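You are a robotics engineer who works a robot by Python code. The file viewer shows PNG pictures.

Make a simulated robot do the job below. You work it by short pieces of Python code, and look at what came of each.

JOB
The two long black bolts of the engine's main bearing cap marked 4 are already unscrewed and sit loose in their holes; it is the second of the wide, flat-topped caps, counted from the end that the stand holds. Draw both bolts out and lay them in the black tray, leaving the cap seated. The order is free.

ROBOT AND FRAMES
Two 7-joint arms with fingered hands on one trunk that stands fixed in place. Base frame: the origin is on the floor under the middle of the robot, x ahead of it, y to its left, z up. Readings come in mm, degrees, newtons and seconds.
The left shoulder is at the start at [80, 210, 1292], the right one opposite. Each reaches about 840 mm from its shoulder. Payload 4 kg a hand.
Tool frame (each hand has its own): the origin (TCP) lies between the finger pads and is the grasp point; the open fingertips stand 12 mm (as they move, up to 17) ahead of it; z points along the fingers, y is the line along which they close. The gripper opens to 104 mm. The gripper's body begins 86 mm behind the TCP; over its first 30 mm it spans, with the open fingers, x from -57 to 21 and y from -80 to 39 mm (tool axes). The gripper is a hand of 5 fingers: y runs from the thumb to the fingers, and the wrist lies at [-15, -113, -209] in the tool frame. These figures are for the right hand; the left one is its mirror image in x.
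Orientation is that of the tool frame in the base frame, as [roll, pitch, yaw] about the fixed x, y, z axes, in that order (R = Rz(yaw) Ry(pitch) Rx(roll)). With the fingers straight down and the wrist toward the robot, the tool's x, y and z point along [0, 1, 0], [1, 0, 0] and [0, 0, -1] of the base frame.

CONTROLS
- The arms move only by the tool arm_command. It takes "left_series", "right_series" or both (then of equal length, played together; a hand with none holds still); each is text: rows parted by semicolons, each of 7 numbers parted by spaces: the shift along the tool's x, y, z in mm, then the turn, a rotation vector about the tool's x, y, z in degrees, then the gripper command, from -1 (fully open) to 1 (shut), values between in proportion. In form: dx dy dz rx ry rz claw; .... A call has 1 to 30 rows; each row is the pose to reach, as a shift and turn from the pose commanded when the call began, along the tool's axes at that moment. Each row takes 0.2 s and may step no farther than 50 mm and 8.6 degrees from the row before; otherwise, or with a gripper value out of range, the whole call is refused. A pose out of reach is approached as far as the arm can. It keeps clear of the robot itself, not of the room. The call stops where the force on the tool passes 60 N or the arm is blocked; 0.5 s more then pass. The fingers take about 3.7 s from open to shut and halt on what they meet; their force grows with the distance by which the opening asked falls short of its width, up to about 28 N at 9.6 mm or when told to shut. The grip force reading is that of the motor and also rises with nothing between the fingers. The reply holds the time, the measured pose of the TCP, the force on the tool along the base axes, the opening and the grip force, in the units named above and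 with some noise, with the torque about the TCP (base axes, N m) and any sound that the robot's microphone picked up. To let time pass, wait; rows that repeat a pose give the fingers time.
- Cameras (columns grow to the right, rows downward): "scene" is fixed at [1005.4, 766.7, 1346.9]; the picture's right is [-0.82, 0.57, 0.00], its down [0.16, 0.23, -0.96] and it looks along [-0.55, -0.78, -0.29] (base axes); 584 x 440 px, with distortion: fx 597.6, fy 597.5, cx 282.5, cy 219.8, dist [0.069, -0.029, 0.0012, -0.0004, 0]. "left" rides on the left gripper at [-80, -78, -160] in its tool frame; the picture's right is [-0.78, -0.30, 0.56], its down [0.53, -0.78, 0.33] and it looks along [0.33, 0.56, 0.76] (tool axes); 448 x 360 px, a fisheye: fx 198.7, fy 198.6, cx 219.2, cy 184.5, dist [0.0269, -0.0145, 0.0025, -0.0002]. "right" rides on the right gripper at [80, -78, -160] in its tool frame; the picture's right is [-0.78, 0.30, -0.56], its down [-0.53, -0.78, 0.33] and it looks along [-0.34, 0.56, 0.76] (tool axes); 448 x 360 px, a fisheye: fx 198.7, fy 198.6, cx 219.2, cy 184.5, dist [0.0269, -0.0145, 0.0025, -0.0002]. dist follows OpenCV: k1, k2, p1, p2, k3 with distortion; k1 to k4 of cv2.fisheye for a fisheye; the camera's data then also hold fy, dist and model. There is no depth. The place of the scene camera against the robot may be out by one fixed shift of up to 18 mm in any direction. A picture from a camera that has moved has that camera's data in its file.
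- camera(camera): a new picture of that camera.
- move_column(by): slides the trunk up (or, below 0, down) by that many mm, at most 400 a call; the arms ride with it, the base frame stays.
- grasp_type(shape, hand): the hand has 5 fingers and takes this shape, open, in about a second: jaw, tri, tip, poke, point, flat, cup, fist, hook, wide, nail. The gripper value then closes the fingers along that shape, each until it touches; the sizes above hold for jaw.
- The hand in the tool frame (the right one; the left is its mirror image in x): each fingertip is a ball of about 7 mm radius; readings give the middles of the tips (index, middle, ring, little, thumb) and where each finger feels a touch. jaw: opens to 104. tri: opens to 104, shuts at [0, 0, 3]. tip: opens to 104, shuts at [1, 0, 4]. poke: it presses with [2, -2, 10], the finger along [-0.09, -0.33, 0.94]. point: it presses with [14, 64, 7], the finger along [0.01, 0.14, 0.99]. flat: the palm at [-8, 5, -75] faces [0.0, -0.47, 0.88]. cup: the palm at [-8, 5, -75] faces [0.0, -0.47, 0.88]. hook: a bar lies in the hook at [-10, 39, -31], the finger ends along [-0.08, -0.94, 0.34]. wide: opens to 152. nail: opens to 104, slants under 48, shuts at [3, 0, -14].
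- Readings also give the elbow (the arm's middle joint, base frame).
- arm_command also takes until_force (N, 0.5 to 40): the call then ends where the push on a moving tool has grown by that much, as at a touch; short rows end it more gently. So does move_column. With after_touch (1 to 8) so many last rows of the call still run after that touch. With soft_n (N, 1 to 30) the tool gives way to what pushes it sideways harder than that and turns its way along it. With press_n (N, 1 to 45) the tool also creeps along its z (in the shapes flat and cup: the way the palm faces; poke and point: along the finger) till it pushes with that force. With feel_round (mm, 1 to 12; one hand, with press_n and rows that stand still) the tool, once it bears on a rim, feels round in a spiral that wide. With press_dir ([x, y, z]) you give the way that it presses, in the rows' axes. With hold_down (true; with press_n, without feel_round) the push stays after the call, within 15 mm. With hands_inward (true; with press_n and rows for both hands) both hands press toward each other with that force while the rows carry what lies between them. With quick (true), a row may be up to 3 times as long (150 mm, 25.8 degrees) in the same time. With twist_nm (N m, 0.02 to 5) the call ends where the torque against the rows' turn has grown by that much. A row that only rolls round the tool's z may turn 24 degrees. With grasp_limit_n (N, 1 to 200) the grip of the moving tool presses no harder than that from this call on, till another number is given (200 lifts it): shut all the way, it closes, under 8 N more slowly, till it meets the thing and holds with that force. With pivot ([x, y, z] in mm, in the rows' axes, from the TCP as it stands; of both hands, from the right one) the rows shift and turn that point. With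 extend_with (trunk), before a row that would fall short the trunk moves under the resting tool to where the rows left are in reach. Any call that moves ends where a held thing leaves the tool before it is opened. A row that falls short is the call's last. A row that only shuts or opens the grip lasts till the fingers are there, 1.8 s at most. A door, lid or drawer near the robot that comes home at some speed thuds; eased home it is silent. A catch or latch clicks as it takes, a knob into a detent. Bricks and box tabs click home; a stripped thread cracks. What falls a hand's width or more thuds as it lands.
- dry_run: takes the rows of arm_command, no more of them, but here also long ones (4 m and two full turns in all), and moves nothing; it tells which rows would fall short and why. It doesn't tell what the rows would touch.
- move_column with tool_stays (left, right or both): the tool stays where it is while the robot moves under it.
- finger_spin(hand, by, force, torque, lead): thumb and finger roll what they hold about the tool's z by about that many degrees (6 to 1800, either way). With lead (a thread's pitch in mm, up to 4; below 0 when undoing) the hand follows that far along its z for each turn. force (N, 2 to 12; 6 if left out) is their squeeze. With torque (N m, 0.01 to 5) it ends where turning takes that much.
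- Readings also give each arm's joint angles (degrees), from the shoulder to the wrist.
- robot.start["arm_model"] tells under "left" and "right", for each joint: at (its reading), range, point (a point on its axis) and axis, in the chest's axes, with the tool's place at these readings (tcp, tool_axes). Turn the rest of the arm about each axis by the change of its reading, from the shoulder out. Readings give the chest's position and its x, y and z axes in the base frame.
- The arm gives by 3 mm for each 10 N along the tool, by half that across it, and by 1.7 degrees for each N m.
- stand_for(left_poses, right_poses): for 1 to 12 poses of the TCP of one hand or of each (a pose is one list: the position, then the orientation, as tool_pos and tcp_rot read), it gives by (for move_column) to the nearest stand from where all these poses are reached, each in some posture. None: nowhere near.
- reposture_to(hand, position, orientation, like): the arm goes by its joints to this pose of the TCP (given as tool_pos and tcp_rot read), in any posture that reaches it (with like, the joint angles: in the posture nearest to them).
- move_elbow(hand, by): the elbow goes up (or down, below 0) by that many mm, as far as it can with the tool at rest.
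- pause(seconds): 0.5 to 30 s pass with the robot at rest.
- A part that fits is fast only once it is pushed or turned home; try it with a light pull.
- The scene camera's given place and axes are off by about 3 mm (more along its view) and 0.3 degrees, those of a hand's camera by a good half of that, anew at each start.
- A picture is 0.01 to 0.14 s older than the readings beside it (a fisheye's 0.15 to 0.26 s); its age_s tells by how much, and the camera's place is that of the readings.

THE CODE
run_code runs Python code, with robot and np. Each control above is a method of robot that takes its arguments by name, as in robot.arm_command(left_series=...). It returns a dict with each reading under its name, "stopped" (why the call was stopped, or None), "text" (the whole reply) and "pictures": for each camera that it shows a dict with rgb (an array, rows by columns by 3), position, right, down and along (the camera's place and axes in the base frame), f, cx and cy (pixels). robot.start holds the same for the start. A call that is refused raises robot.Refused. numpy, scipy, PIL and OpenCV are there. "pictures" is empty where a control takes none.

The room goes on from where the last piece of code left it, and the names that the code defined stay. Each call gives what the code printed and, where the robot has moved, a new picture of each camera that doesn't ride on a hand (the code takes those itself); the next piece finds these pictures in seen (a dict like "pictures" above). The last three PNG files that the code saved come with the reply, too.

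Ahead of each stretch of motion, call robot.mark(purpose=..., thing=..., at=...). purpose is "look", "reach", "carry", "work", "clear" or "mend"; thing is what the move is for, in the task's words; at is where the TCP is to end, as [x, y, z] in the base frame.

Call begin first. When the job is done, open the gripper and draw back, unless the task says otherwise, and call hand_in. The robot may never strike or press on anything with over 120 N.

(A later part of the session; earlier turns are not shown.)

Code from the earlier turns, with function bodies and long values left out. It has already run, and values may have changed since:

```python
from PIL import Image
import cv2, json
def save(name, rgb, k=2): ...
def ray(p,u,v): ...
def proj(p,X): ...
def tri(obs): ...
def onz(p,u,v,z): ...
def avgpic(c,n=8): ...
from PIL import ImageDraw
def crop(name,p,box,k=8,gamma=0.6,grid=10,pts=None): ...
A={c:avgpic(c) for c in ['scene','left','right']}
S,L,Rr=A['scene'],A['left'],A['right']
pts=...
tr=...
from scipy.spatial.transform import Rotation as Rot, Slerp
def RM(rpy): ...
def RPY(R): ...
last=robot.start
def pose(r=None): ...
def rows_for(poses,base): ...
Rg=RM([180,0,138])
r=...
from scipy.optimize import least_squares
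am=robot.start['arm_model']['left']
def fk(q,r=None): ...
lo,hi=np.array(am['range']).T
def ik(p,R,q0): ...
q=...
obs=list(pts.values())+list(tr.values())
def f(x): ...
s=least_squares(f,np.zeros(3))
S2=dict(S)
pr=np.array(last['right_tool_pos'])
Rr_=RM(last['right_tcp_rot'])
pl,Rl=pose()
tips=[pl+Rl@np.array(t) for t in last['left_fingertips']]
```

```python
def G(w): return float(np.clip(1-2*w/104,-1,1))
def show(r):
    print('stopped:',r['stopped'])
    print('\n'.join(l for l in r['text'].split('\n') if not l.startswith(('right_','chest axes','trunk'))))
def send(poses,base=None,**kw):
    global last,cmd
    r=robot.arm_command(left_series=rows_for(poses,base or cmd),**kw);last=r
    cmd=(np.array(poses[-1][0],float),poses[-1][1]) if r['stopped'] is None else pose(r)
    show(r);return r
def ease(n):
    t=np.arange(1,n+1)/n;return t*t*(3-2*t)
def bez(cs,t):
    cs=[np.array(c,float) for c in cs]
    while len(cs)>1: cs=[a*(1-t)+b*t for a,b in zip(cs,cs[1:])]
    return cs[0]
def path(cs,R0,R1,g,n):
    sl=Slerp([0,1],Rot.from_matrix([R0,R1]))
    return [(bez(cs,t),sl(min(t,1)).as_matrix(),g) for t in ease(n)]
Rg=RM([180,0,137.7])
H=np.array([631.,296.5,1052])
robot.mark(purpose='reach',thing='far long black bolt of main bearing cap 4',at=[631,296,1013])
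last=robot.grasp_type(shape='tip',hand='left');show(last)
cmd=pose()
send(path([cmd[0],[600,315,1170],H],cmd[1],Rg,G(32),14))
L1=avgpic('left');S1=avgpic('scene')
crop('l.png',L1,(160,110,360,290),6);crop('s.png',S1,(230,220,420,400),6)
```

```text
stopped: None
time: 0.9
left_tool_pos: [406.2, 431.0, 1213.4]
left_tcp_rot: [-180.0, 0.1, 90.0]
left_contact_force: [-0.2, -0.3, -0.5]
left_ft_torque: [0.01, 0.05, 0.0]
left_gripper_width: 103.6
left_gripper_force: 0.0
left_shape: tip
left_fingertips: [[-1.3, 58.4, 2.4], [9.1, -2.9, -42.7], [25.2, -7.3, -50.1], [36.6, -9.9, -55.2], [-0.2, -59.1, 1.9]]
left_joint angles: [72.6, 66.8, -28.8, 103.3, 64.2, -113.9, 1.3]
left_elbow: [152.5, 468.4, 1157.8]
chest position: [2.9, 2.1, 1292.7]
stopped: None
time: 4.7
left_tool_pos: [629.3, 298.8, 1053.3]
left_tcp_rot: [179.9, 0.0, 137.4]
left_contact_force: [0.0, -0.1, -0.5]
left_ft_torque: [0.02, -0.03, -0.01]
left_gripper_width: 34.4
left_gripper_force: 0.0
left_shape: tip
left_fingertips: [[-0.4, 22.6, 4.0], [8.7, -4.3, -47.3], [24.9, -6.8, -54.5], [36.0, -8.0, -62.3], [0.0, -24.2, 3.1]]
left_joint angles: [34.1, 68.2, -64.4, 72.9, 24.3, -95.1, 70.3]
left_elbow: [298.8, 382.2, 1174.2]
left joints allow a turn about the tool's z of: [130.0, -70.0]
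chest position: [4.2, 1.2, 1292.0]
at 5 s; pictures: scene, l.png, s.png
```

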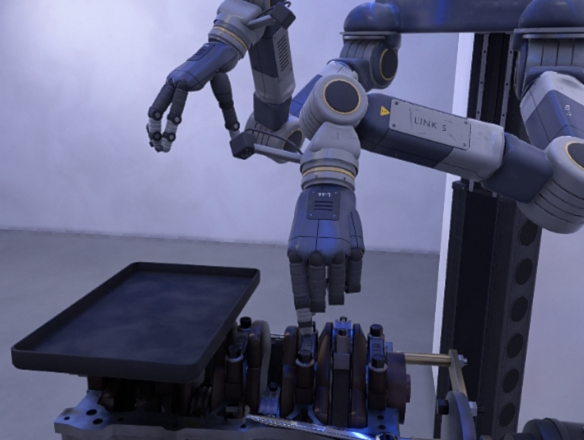

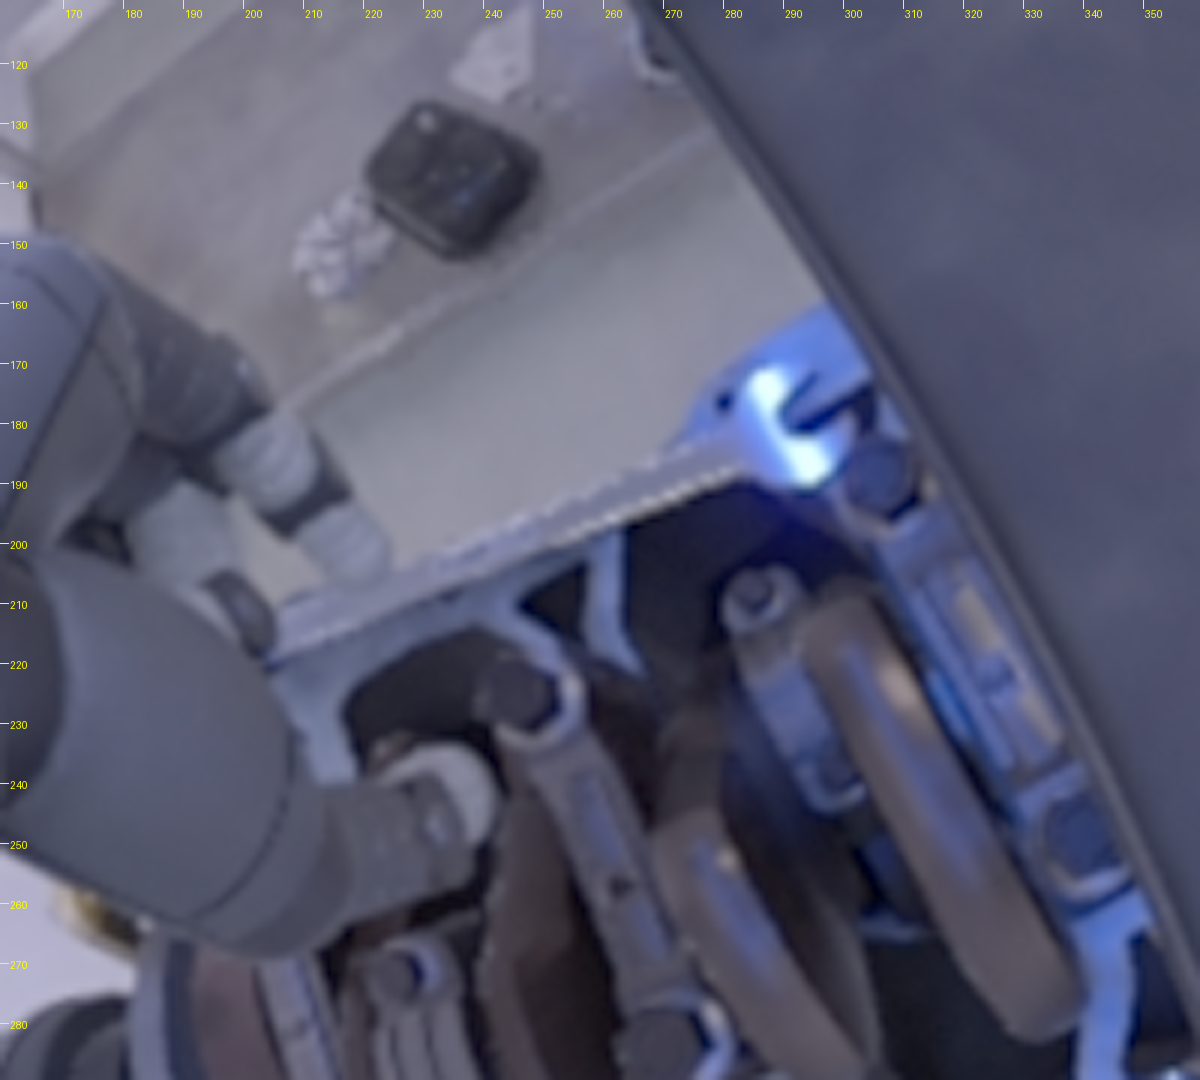

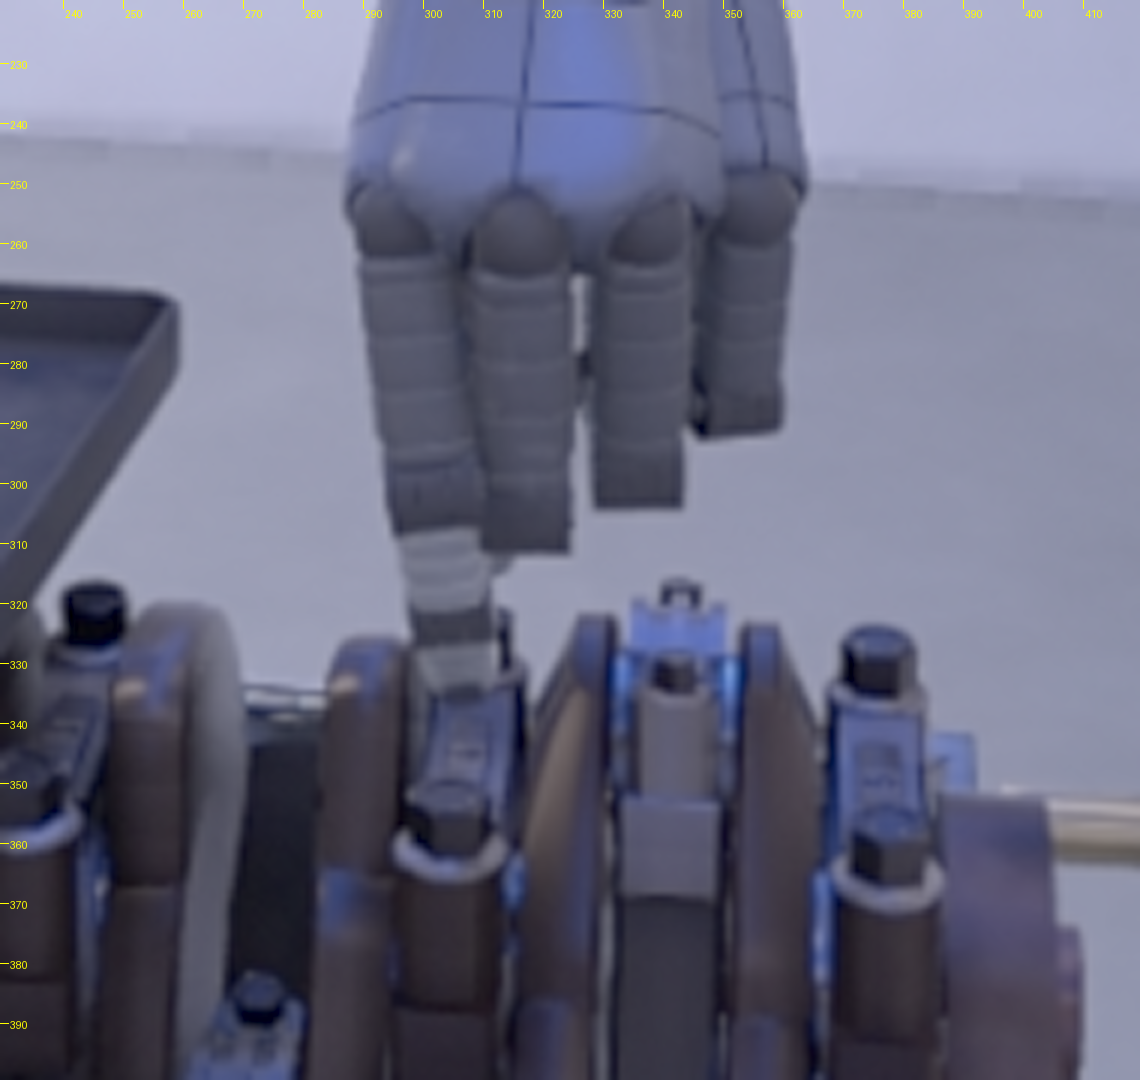

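```python
p,R=pose()
print('cam in tool',R.T@(L1['position']-p), 'start', Rl.T@(L['position']-pl))
print(robot.camera(camera='left').keys())
far=np.array([631.5,296.6,1012.9]);near=np.array([583.4,243.5,1013])
tips=[p+R@np.array(last['left_fingertips'][i]) for i in (0,4)]
print(proj(L1,[far,near]))
crop('l.png',L1,(200,185,300,305),10,pts=proj(L1,[far,near]+tips))
S1['position']=S2['position']
crop('s.png',S1,(280,300,340,380),14,pts=proj(S1,[far,near]+tips))
def ortho(name,pc,c,ax,ay,half,k=8,gamma=.6,gain=1):
    n=int(2*half*k);g=(np.arange(n)+.5)/k-half
    X=c+g[None,:,None]*ax-g[:,None,None]*ay
    uv=proj(pc,X.reshape(-1,3)).reshape(n,n,2).astype(np.float32)
    a=cv2.remap(np.array(pc['rgb'],np.float32),uv[...,0],uv[...,1],cv2.INTER_CUBIC)
    im=Image.fromarray((((a*gain/255).clip(0,1)**gamma)*255).astype(np.uint8));d=ImageDraw.Draw(im)
    for i in range(-int(half//5)*5,int(half)+1,5):
        for j in range(-int(half//5)*5,int(half)+1,5):
            x=(i+half)*k;y=(j+half)*k;d.ellipse([x-1,y-1,x+1,y+1],fill='red' if i==0 or j==0 else 'yellow')
    if name: im.save(name)
    return im
ex,ey=-Rg[:,0],Rg[:,1]
ims=[ortho(None,pc,c,ex,ey,20,9,gain=2) for c in (far,near) for pc in (L1,L,Rr,S2)]
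W=Image.new('RGB',(360*4,720))
for i,im in enumerate(ims): W.paste(im,(360*(i%4),360*(i//4)))
W.save('o.png')
```

```text
cam in tool [ -81.09478566  -79.34124136 -160.43872088] start [ -78.2         -77.81958131 -160.73606554]
dict_keys(['stopped', 'text', 'taken', 'pictures'])
[[243.84374498 225.36961373]
 [267.79815417 284.40744523]]
at 5 s; pictures: l.png, s.png, o.png
```

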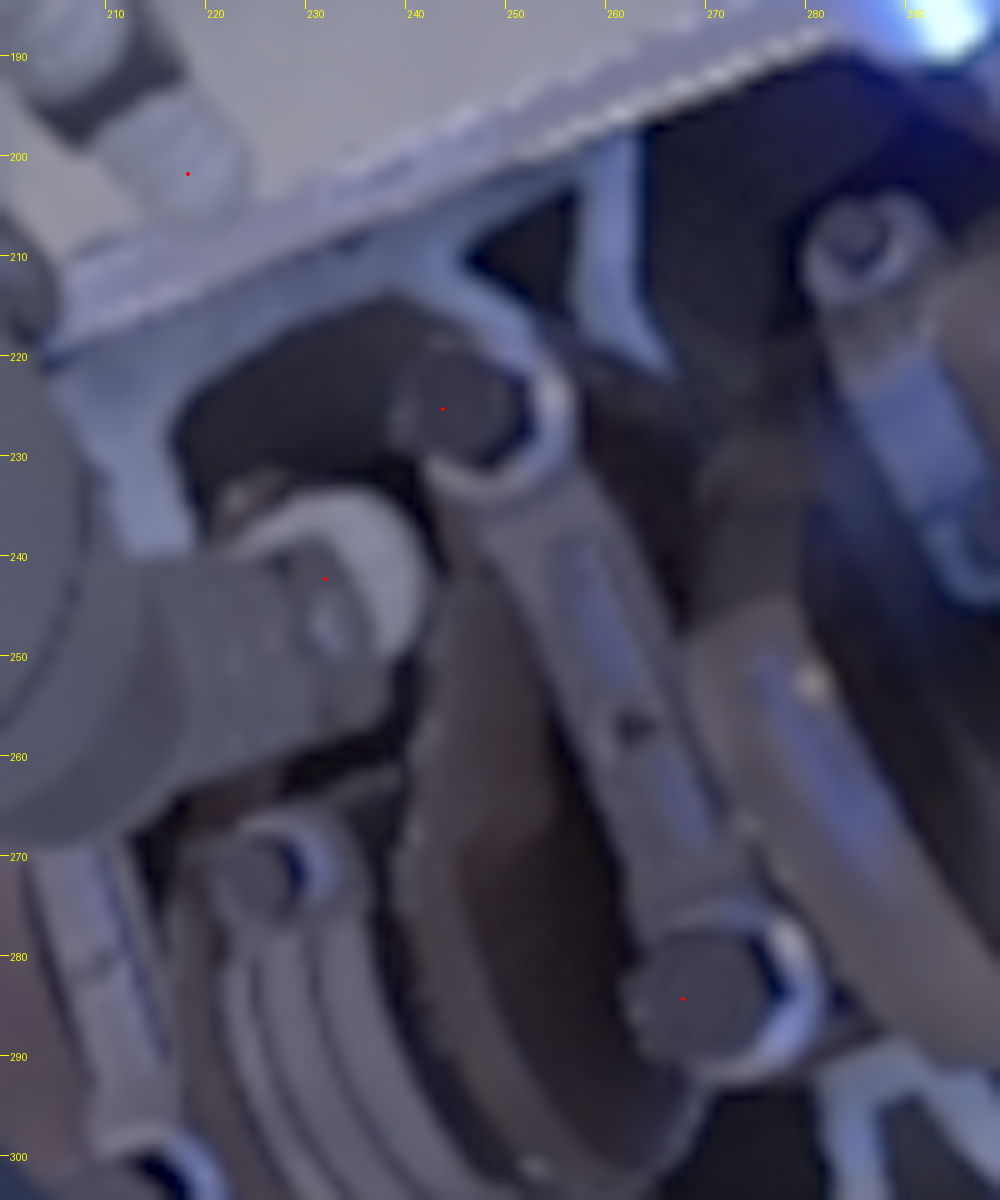

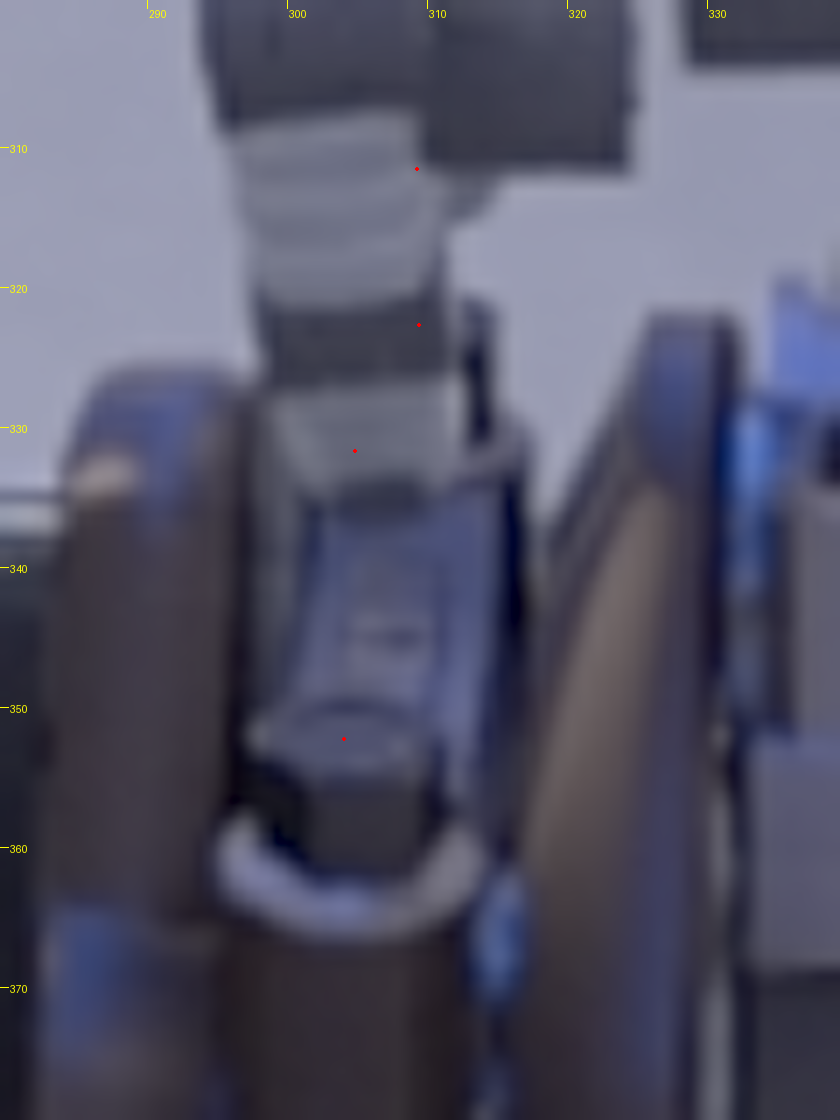

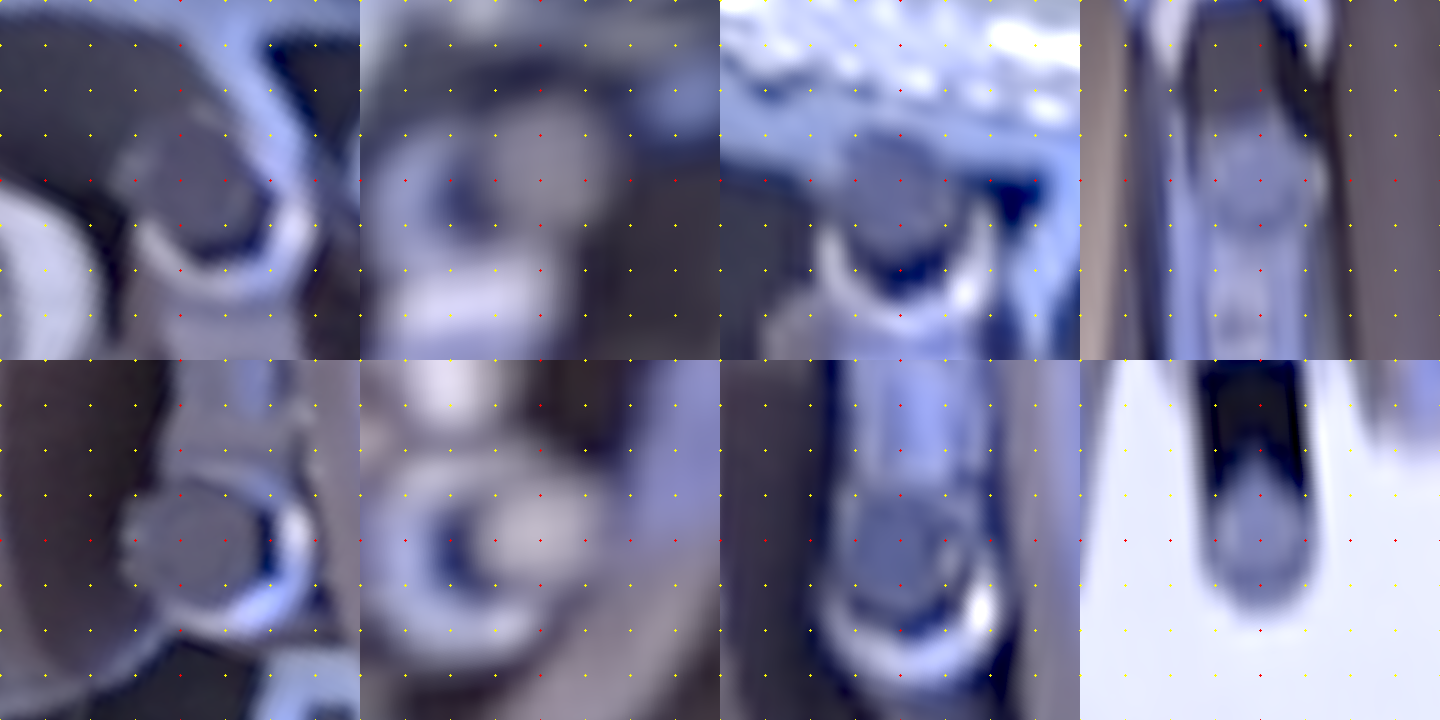

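```python
last=robot.pause(seconds=0.5);show(last)
L1=avgpic('left');S1=avgpic('scene');S1['position']=S2['position']
p,R=pose()
print('cam in tool',R.T@(L1['position']-p), R.T@L1['along'], Rl.T@L['along'])
tips=[p+R@np.array(last['left_fingertips'][i]) for i in (0,4)]
crop('l.png',L1,(200,185,300,305),10,pts=proj(L1,[far,near]+tips))
crop('s.png',S1,(280,300,340,380),14,pts=proj(S1,[far,near]+tips))
```

```text
stopped: None
time: 5.2
left_tool_pos: [629.4, 299.0, 1053.4]
left_tcp_rot: [179.9, 0.0, 137.4]
left_contact_force: [0.2, -0.7, 0.5]
left_mean force: [0.34, -0.37, 0.06]
left_ft_torque: [0.0, 0.01, -0.02]
left_gripper_width: 34.4
left_gripper_force: 0.0
left_shape: tip
left_fingertips: [[-0.4, 22.6, 4.0], [8.7, -4.3, -47.3], [24.9, -6.8, -54.5], [36.0, -8.0, -62.3], [0.0, -24.2, 3.1]]
left_joint angles: [34.1, 68.2, -64.4, 72.9, 24.3, -95.1, 70.3]
left_elbow: [298.8, 382.2, 1174.2]
chest position: [4.2, 1.2, 1292.0]
cam in tool [ -81.09478566  -79.34124136 -160.43872088] [0.33578365 0.55500708 0.76096983] [0.3339     0.55266817 0.76356575]
at 5 s; pictures: scene, l.png, s.png
```

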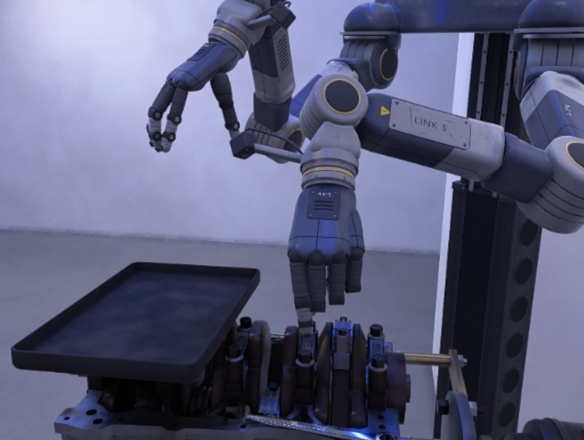

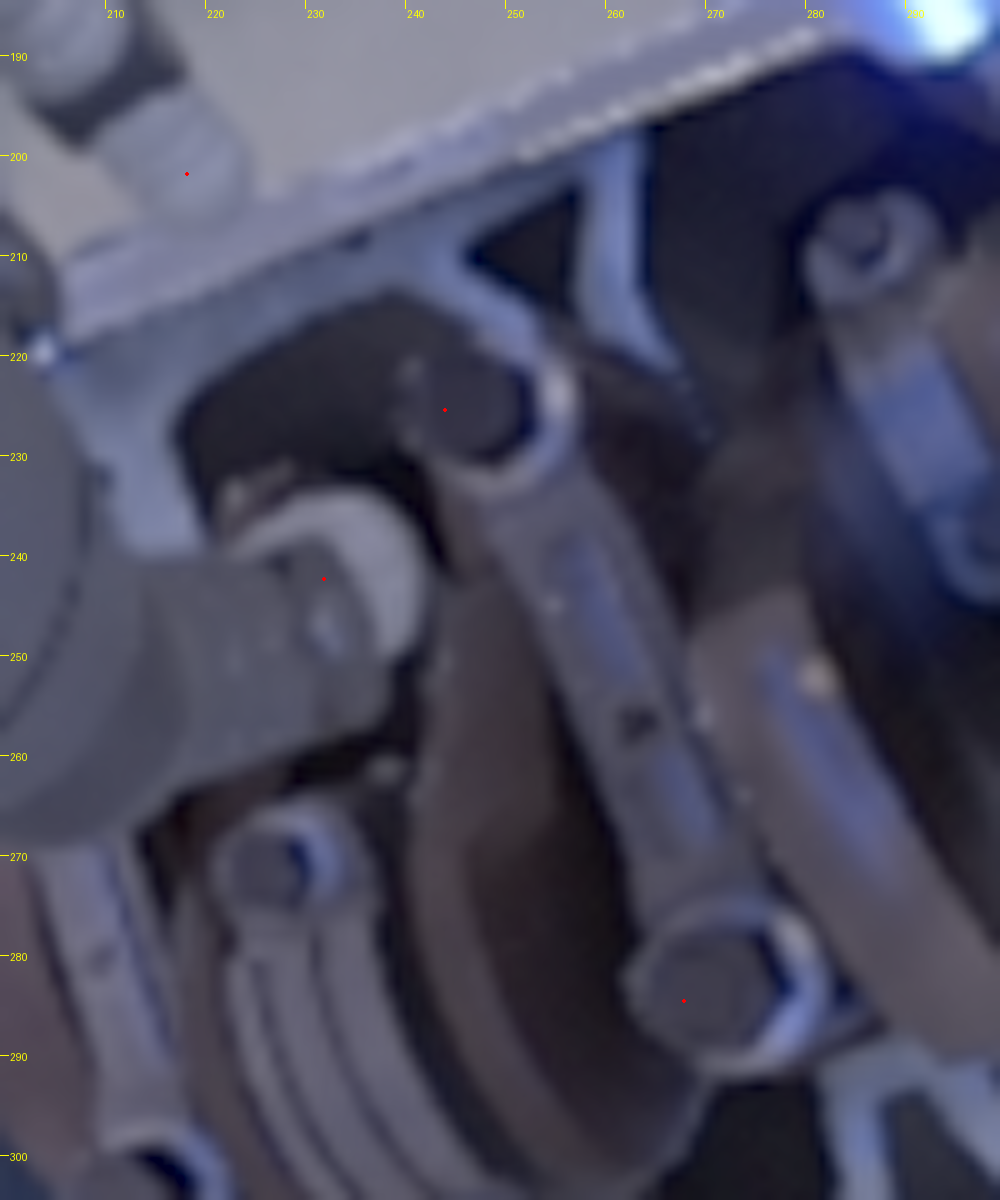

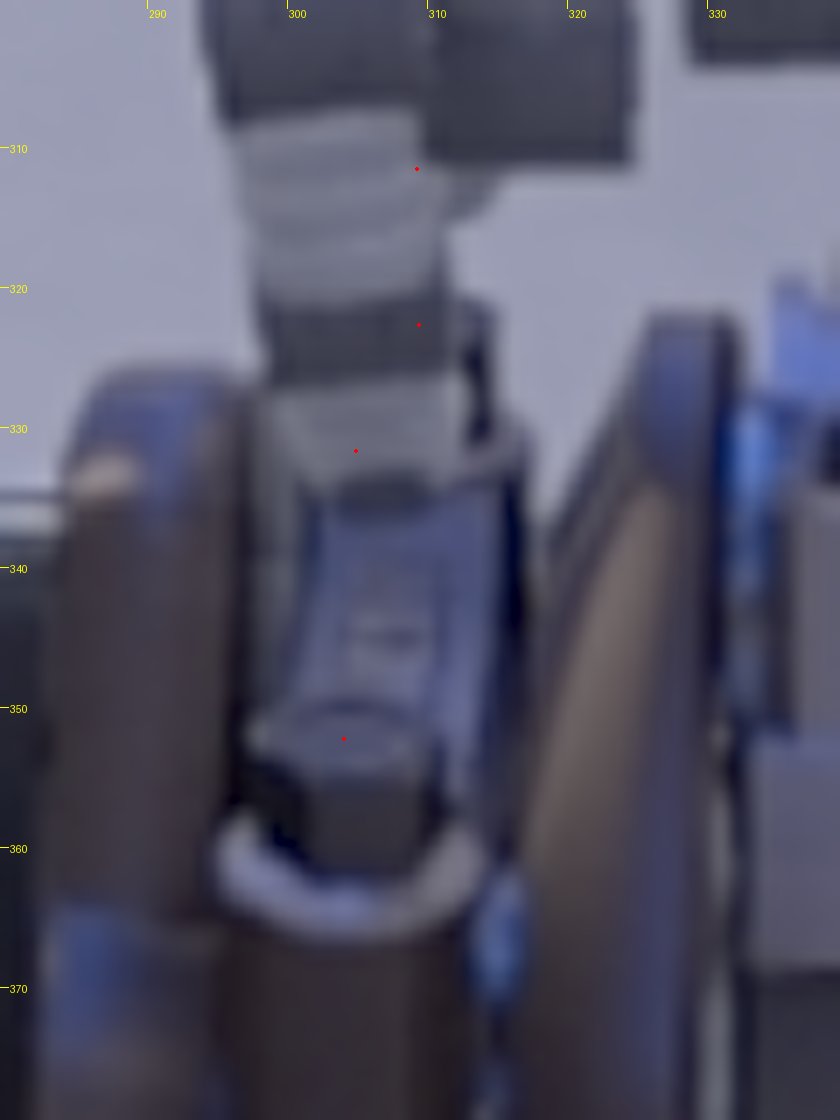

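```python
print(tri([(S1,307.5,345),(L1,263.3,256.6),(Rr,38.3,153.3)]))
print(tri([(S1,304,352.3),(L1,245,225)]),tri([(S2,309.4,322.7),(L1,268.8,283.7)]))
print(onz(L1,245,225,1013),onz(L1,268.8,283.7,1013))
# washer centres
print(tri([(S1,304.4,361),(L1,248.6,225.2)]))
mid=(far+near)/2;mid[2]=1001
ims=[ortho(None,pc,mid,ex,ey,22,10,gain=2) for pc in (L1,Rr,S2)]
W=Image.new('RGB',(440*3,440))
for i,im in enumerate(ims): W.paste(im,(440*i,0))
W.save('o.png')
save('lf.png',L1['rgb'].astype(np.uint8),2.5)
```

```text
(array([604.81582034, 266.49067054, 999.52285549]), [1.0, 1.8, 0.8])
(array([ 631.96119597,  296.09095897, 1012.63123596]), [0.6, 0.6]) (array([ 584.0435364 ,  243.36508205, 1012.90153839]), [0.6, 0.6])
[ 632.45249961  295.54215221 1013.        ] [ 584.61047755  243.02155438 1013.        ]
(array([ 632.74018276,  297.18980209, 1002.6886563 ]), [1.1, 1.1])
at 5 s; pictures: o.png, lf.png
```

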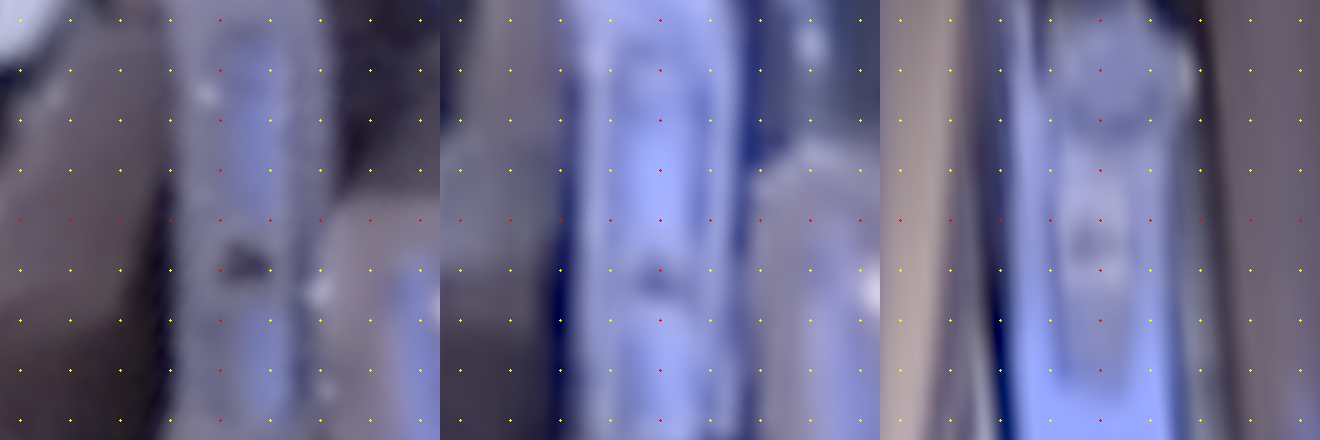

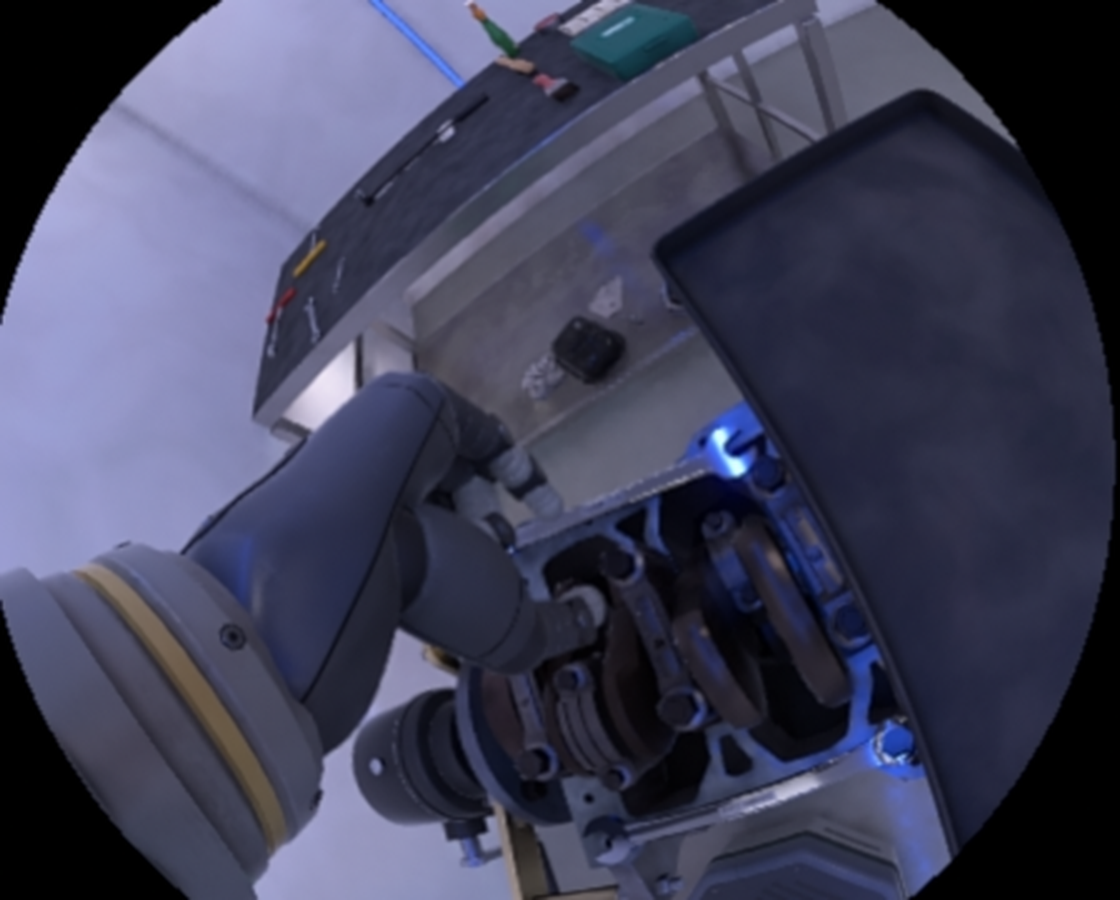

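```python
cmd=pose();Rg=RM([180,0,137.5])
T=np.array([632.9,296.5,1013.0])
send(path([cmd[0],[T[0],T[1],1040],[T[0],T[1],1026],T],cmd[1],Rg,G(27),8),until_force=4)
def look(box=(190,180,280,270),sbox=(270,300,345,385),ptsx=[]):
    global L1,S1
    L1=avgpic('left',4);S1=avgpic('scene',4);S1['position']=S2['position']
    p,R=pose();tips=[p+R@np.array(last['left_fingertips'][i]) for i in (0,4)]
    crop('l.png',L1,box,max(2,900//(box[3]-box[1])),pts=proj(L1,ptsx+tips))
    crop('s.png',S1,sbox,max(2,900//(sbox[3]-sbox[1])),pts=proj(S1,ptsx+tips))
look(ptsx=[far])
```

```text
stopped: None
time: 7.5
left_tool_pos: [632.0, 295.3, 1011.9]
left_tcp_rot: [180.0, -0.2, 137.9]
left_contact_force: [0.3, -0.1, -0.2]
left_ft_torque: [0.02, 0.03, 0.0]
left_gripper_width: 25.8
left_gripper_force: 0.0
left_shape: tip
left_fingertips: [[-0.2, 20.1, 3.9], [8.7, -4.3, -47.3], [24.9, -6.8, -54.5], [36.9, -8.8, -61.9], [0.1, -20.4, 3.5]]
left_joint angles: [33.4, 64.0, -66.0, 70.5, 21.1, -90.9, 72.1]
left_elbow: [291.4, 371.3, 1153.5]
left joints allow a turn about the tool's z of: [130.0, -70.0]
chest position: [4.2, 1.1, 1292.0]
at 7 s; pictures: scene, l.png, s.png
```

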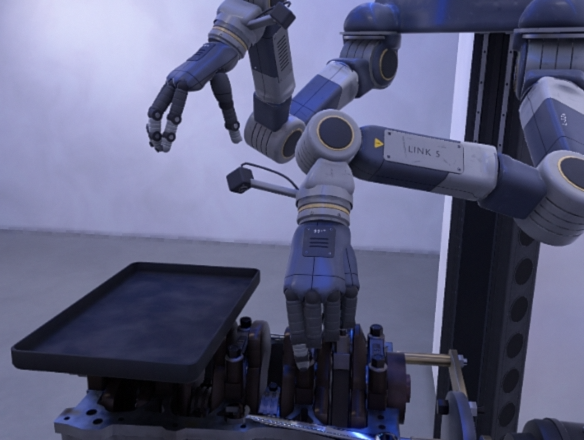

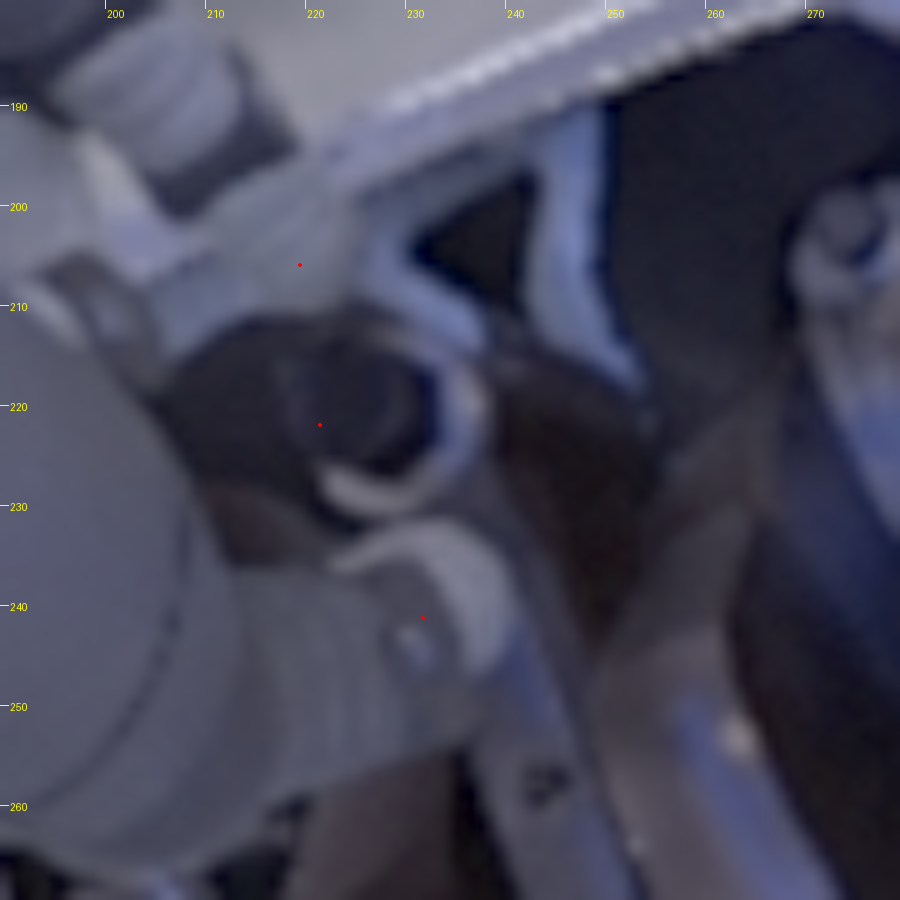

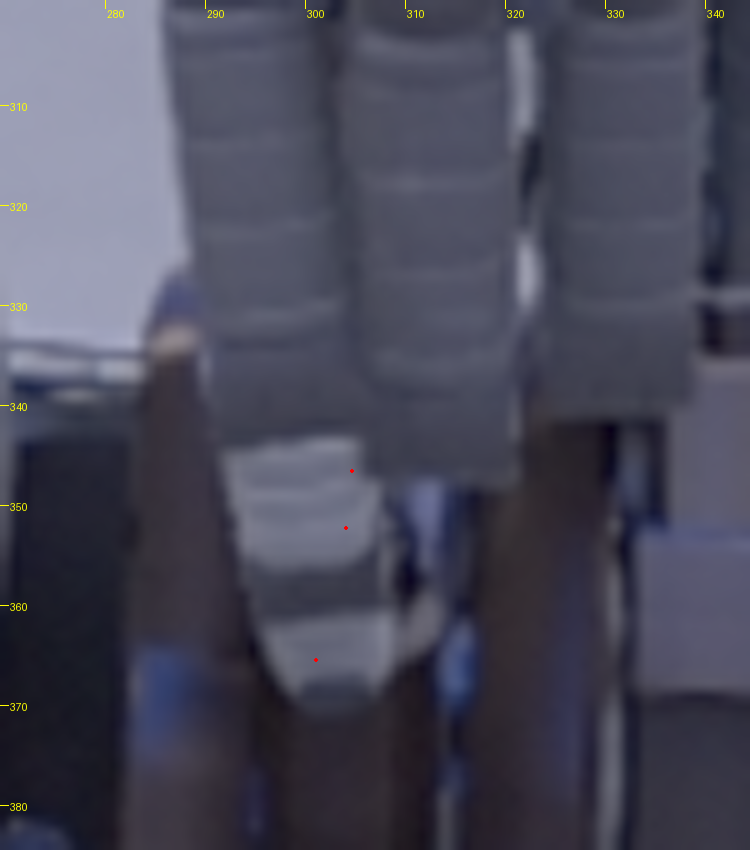

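```python
p1=cmd[0]+Rg[:,1]*2+np.array([0,0,1.0])
send([(p1,Rg,G(20)),(p1,Rg,1)],grasp_limit_n=12)
look(ptsx=[far])
```

```text
stopped: None
time: 9.3
left_tool_pos: [634.8, 296.2, 1014.6]
left_tcp_rot: [180.0, -0.2, 137.9]
left_contact_force: [-1.4, -1.4, 0.5]
left_ft_torque: [0.01, 0.01, -0.01]
left_gripper_width: 11.3
left_gripper_force: 5.7
left_shape: tip
left_fingertips: [[-0.5, 11.2, 3.5], [8.6, -3.4, -53.4], [25.0, -7.3, -61.2], [36.0, -8.4, -67.3], [-0.5, -13.3, 3.5]]
left_touch: [[-0.9, 7.2, 3.5], -, -, -, [0.3, -6.5, 2.7]]
left_joint angles: [33.2, 64.3, -65.8, 70.0, 21.2, -90.8, 71.8]
left_elbow: [294.5, 373.3, 1155.4]
left joints allow a turn about the tool's z of: [130.0, -70.0]
chest position: [4.1, 0.9, 1292.0]
at 9 s; pictures: scene, l.png, s.png
```

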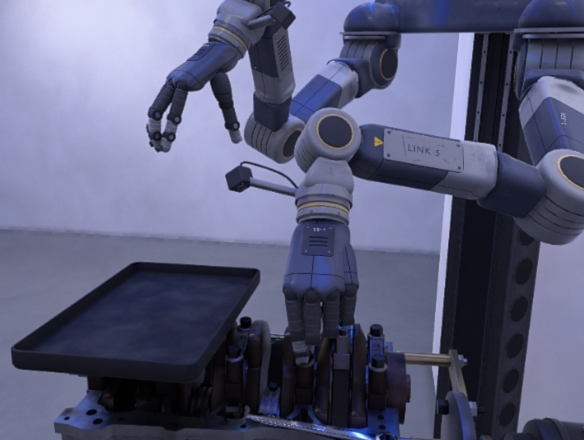

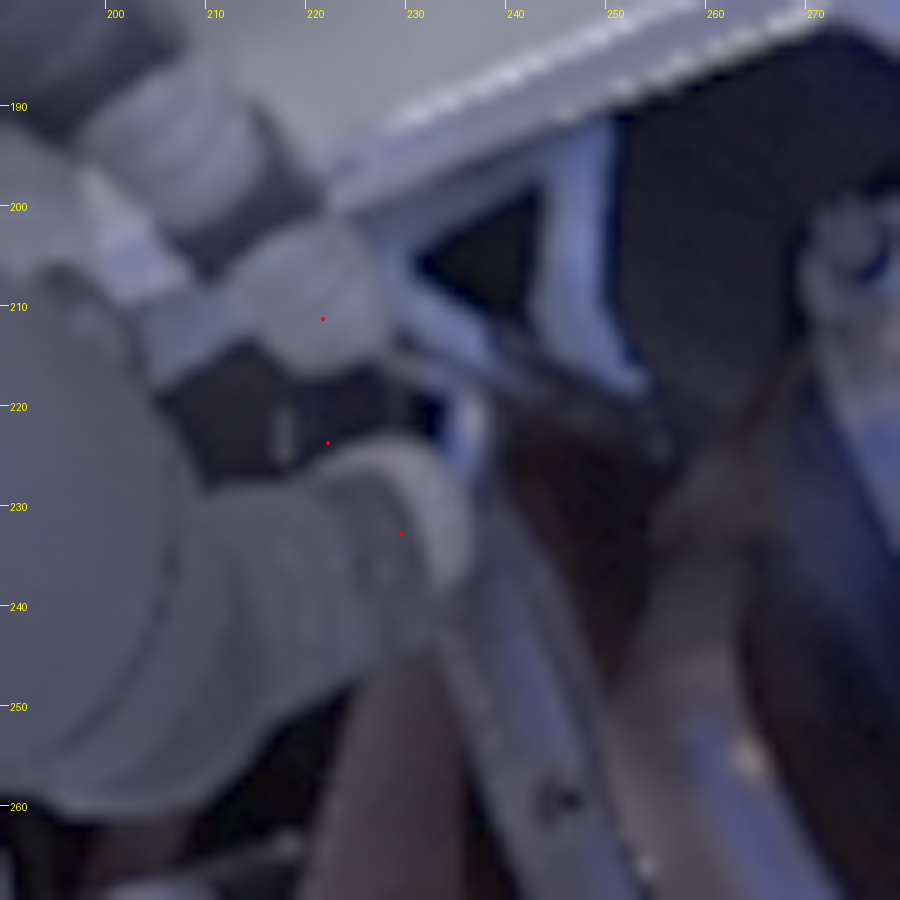

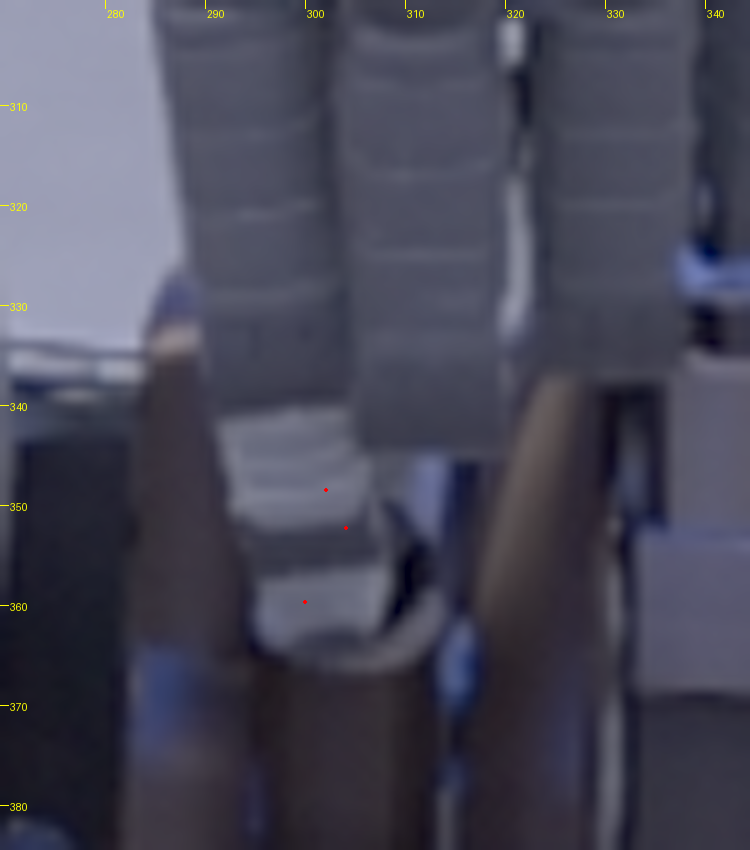

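```python
p2=cmd[0]-Rg[:,1]*0.5+np.array([0,0,70.0])
robot.mark(purpose='work',thing='draw the far long black bolt out of cap 4',at=[round(float(x)) for x in p2])
send(path([cmd[0],p2],Rg,Rg,1,10),until_force=8)
look(box=(180,170,300,290),sbox=(250,260,370,400),ptsx=[far])
```

```text
stopped: stopped in row 6 (left hand): the held thing left the tool; the commanded pose is now the measured one
time: 11.2
left_tool_pos: [634.0, 294.7, 1048.2]
left_tcp_rot: [179.9, -0.2, 137.9]
left_contact_force: [-0.4, 0.1, 0.1]
left_ft_torque: [-0.01, 0.03, -0.02]
left_gripper_width: 0.0
left_gripper_force: 1.1
left_shape: tip
left_fingertips: [[-1.5, 7.9, 3.7], [9.5, -3.5, -49.0], [24.5, -8.0, -57.0], [36.3, -9.1, -63.0], [-0.1, -7.1, 2.6]]
left_joint angles: [33.0, 67.9, -64.3, 71.5, 23.7, -94.6, 70.8]
left_elbow: [301.2, 375.6, 1173.1]
left joints allow a turn about the tool's z of: [130.0, -70.0]
chest position: [4.4, 1.2, 1292.4]
stopped in row 6 (left hand): the held thing left the tool; the commanded pose is now the measured one
at 11 s; pictures: scene, l.png, s.png
```

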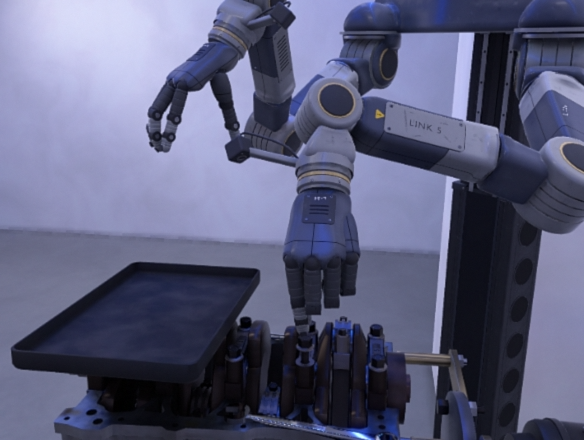

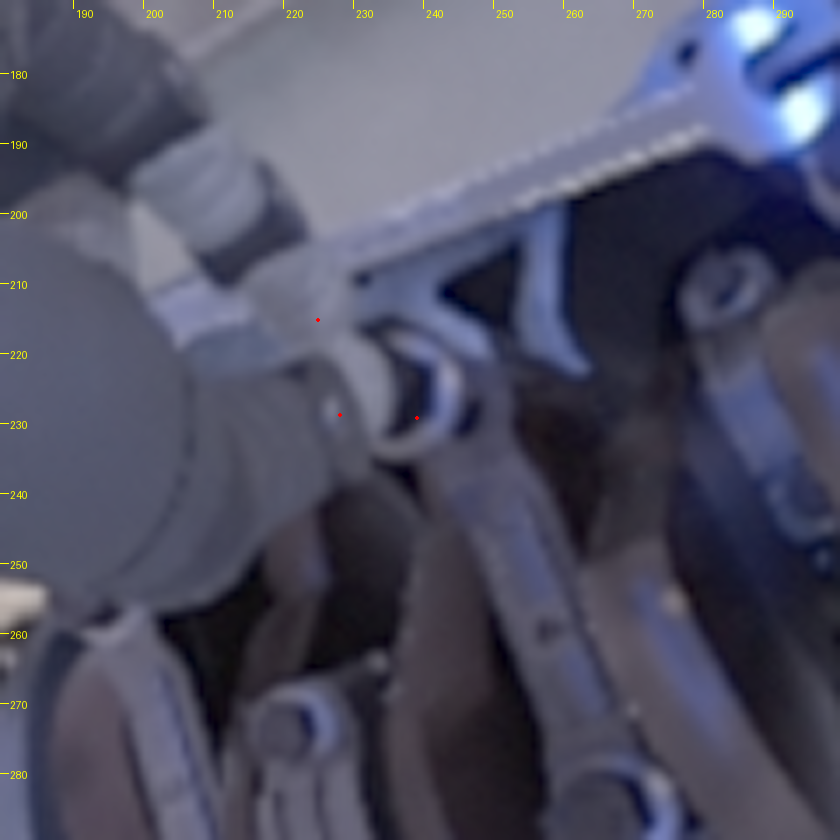

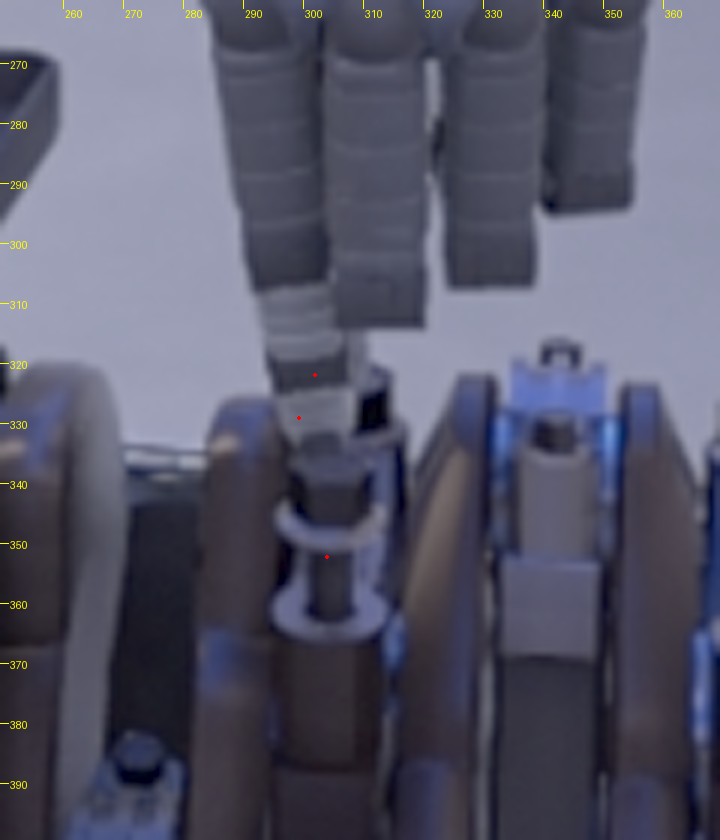

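```python
look(box=(200,190,270,260),sbox=(275,310,335,380),ptsx=[far+[0,0,20]])
```

```text
at 11 s; pictures: l.png, s.png
```

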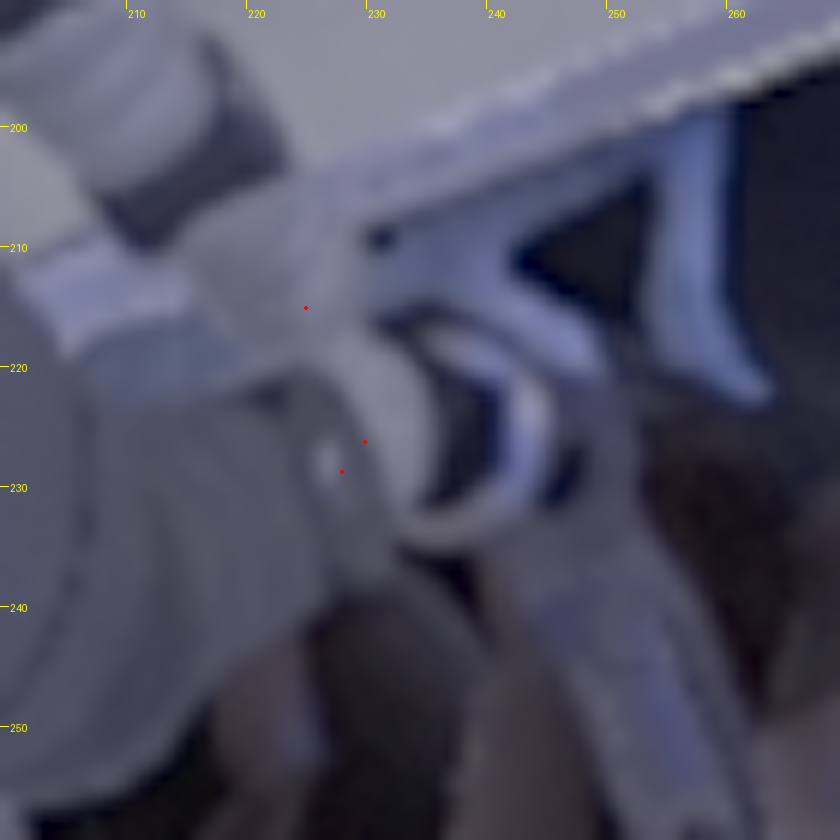

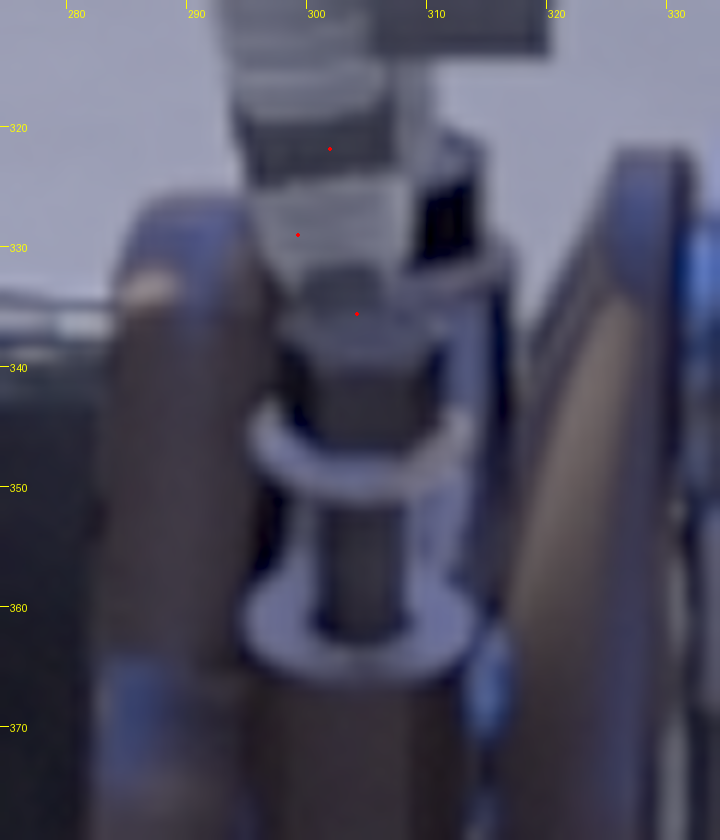

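```python
T=np.array([633.3,296.9,1030.4])
robot.mark(purpose='mend',thing='grip the far long black bolt of cap 4 anew',at=[633,297,1030])
p0,R0=cmd
send([(p0,R0,G(27))]+path([p0,[T[0],T[1],1040],T],R0,Rg,G(27),5),until_force=4)
look(box=(195,185,265,255),sbox=(275,310,335,380),ptsx=[far+[0,0,18.4]])
```

```text
stopped: None
time: 13.8
left_tool_pos: [633.4, 295.9, 1030.4]
left_tcp_rot: [-179.8, -0.1, 137.6]
left_contact_force: [1.0, 0.8, 0.3]
left_ft_torque: [0.01, -0.02, -0.01]
left_gripper_width: 22.7
left_gripper_force: 0.1
left_shape: tip
left_fingertips: [[-0.7, 19.9, 3.6], [9.2, -2.5, -47.1], [25.6, -6.9, -54.9], [36.1, -8.7, -62.7], [-0.4, -22.7, 2.6]]
left_joint angles: [33.5, 65.9, -65.0, 71.1, 22.6, -92.5, 70.7]
left_elbow: [298.1, 374.6, 1165.6]
left joints allow a turn about the tool's z of: [130.0, -70.0]
chest position: [4.2, 1.1, 1292.4]
at 14 s; pictures: scene, l.png, s.png
```

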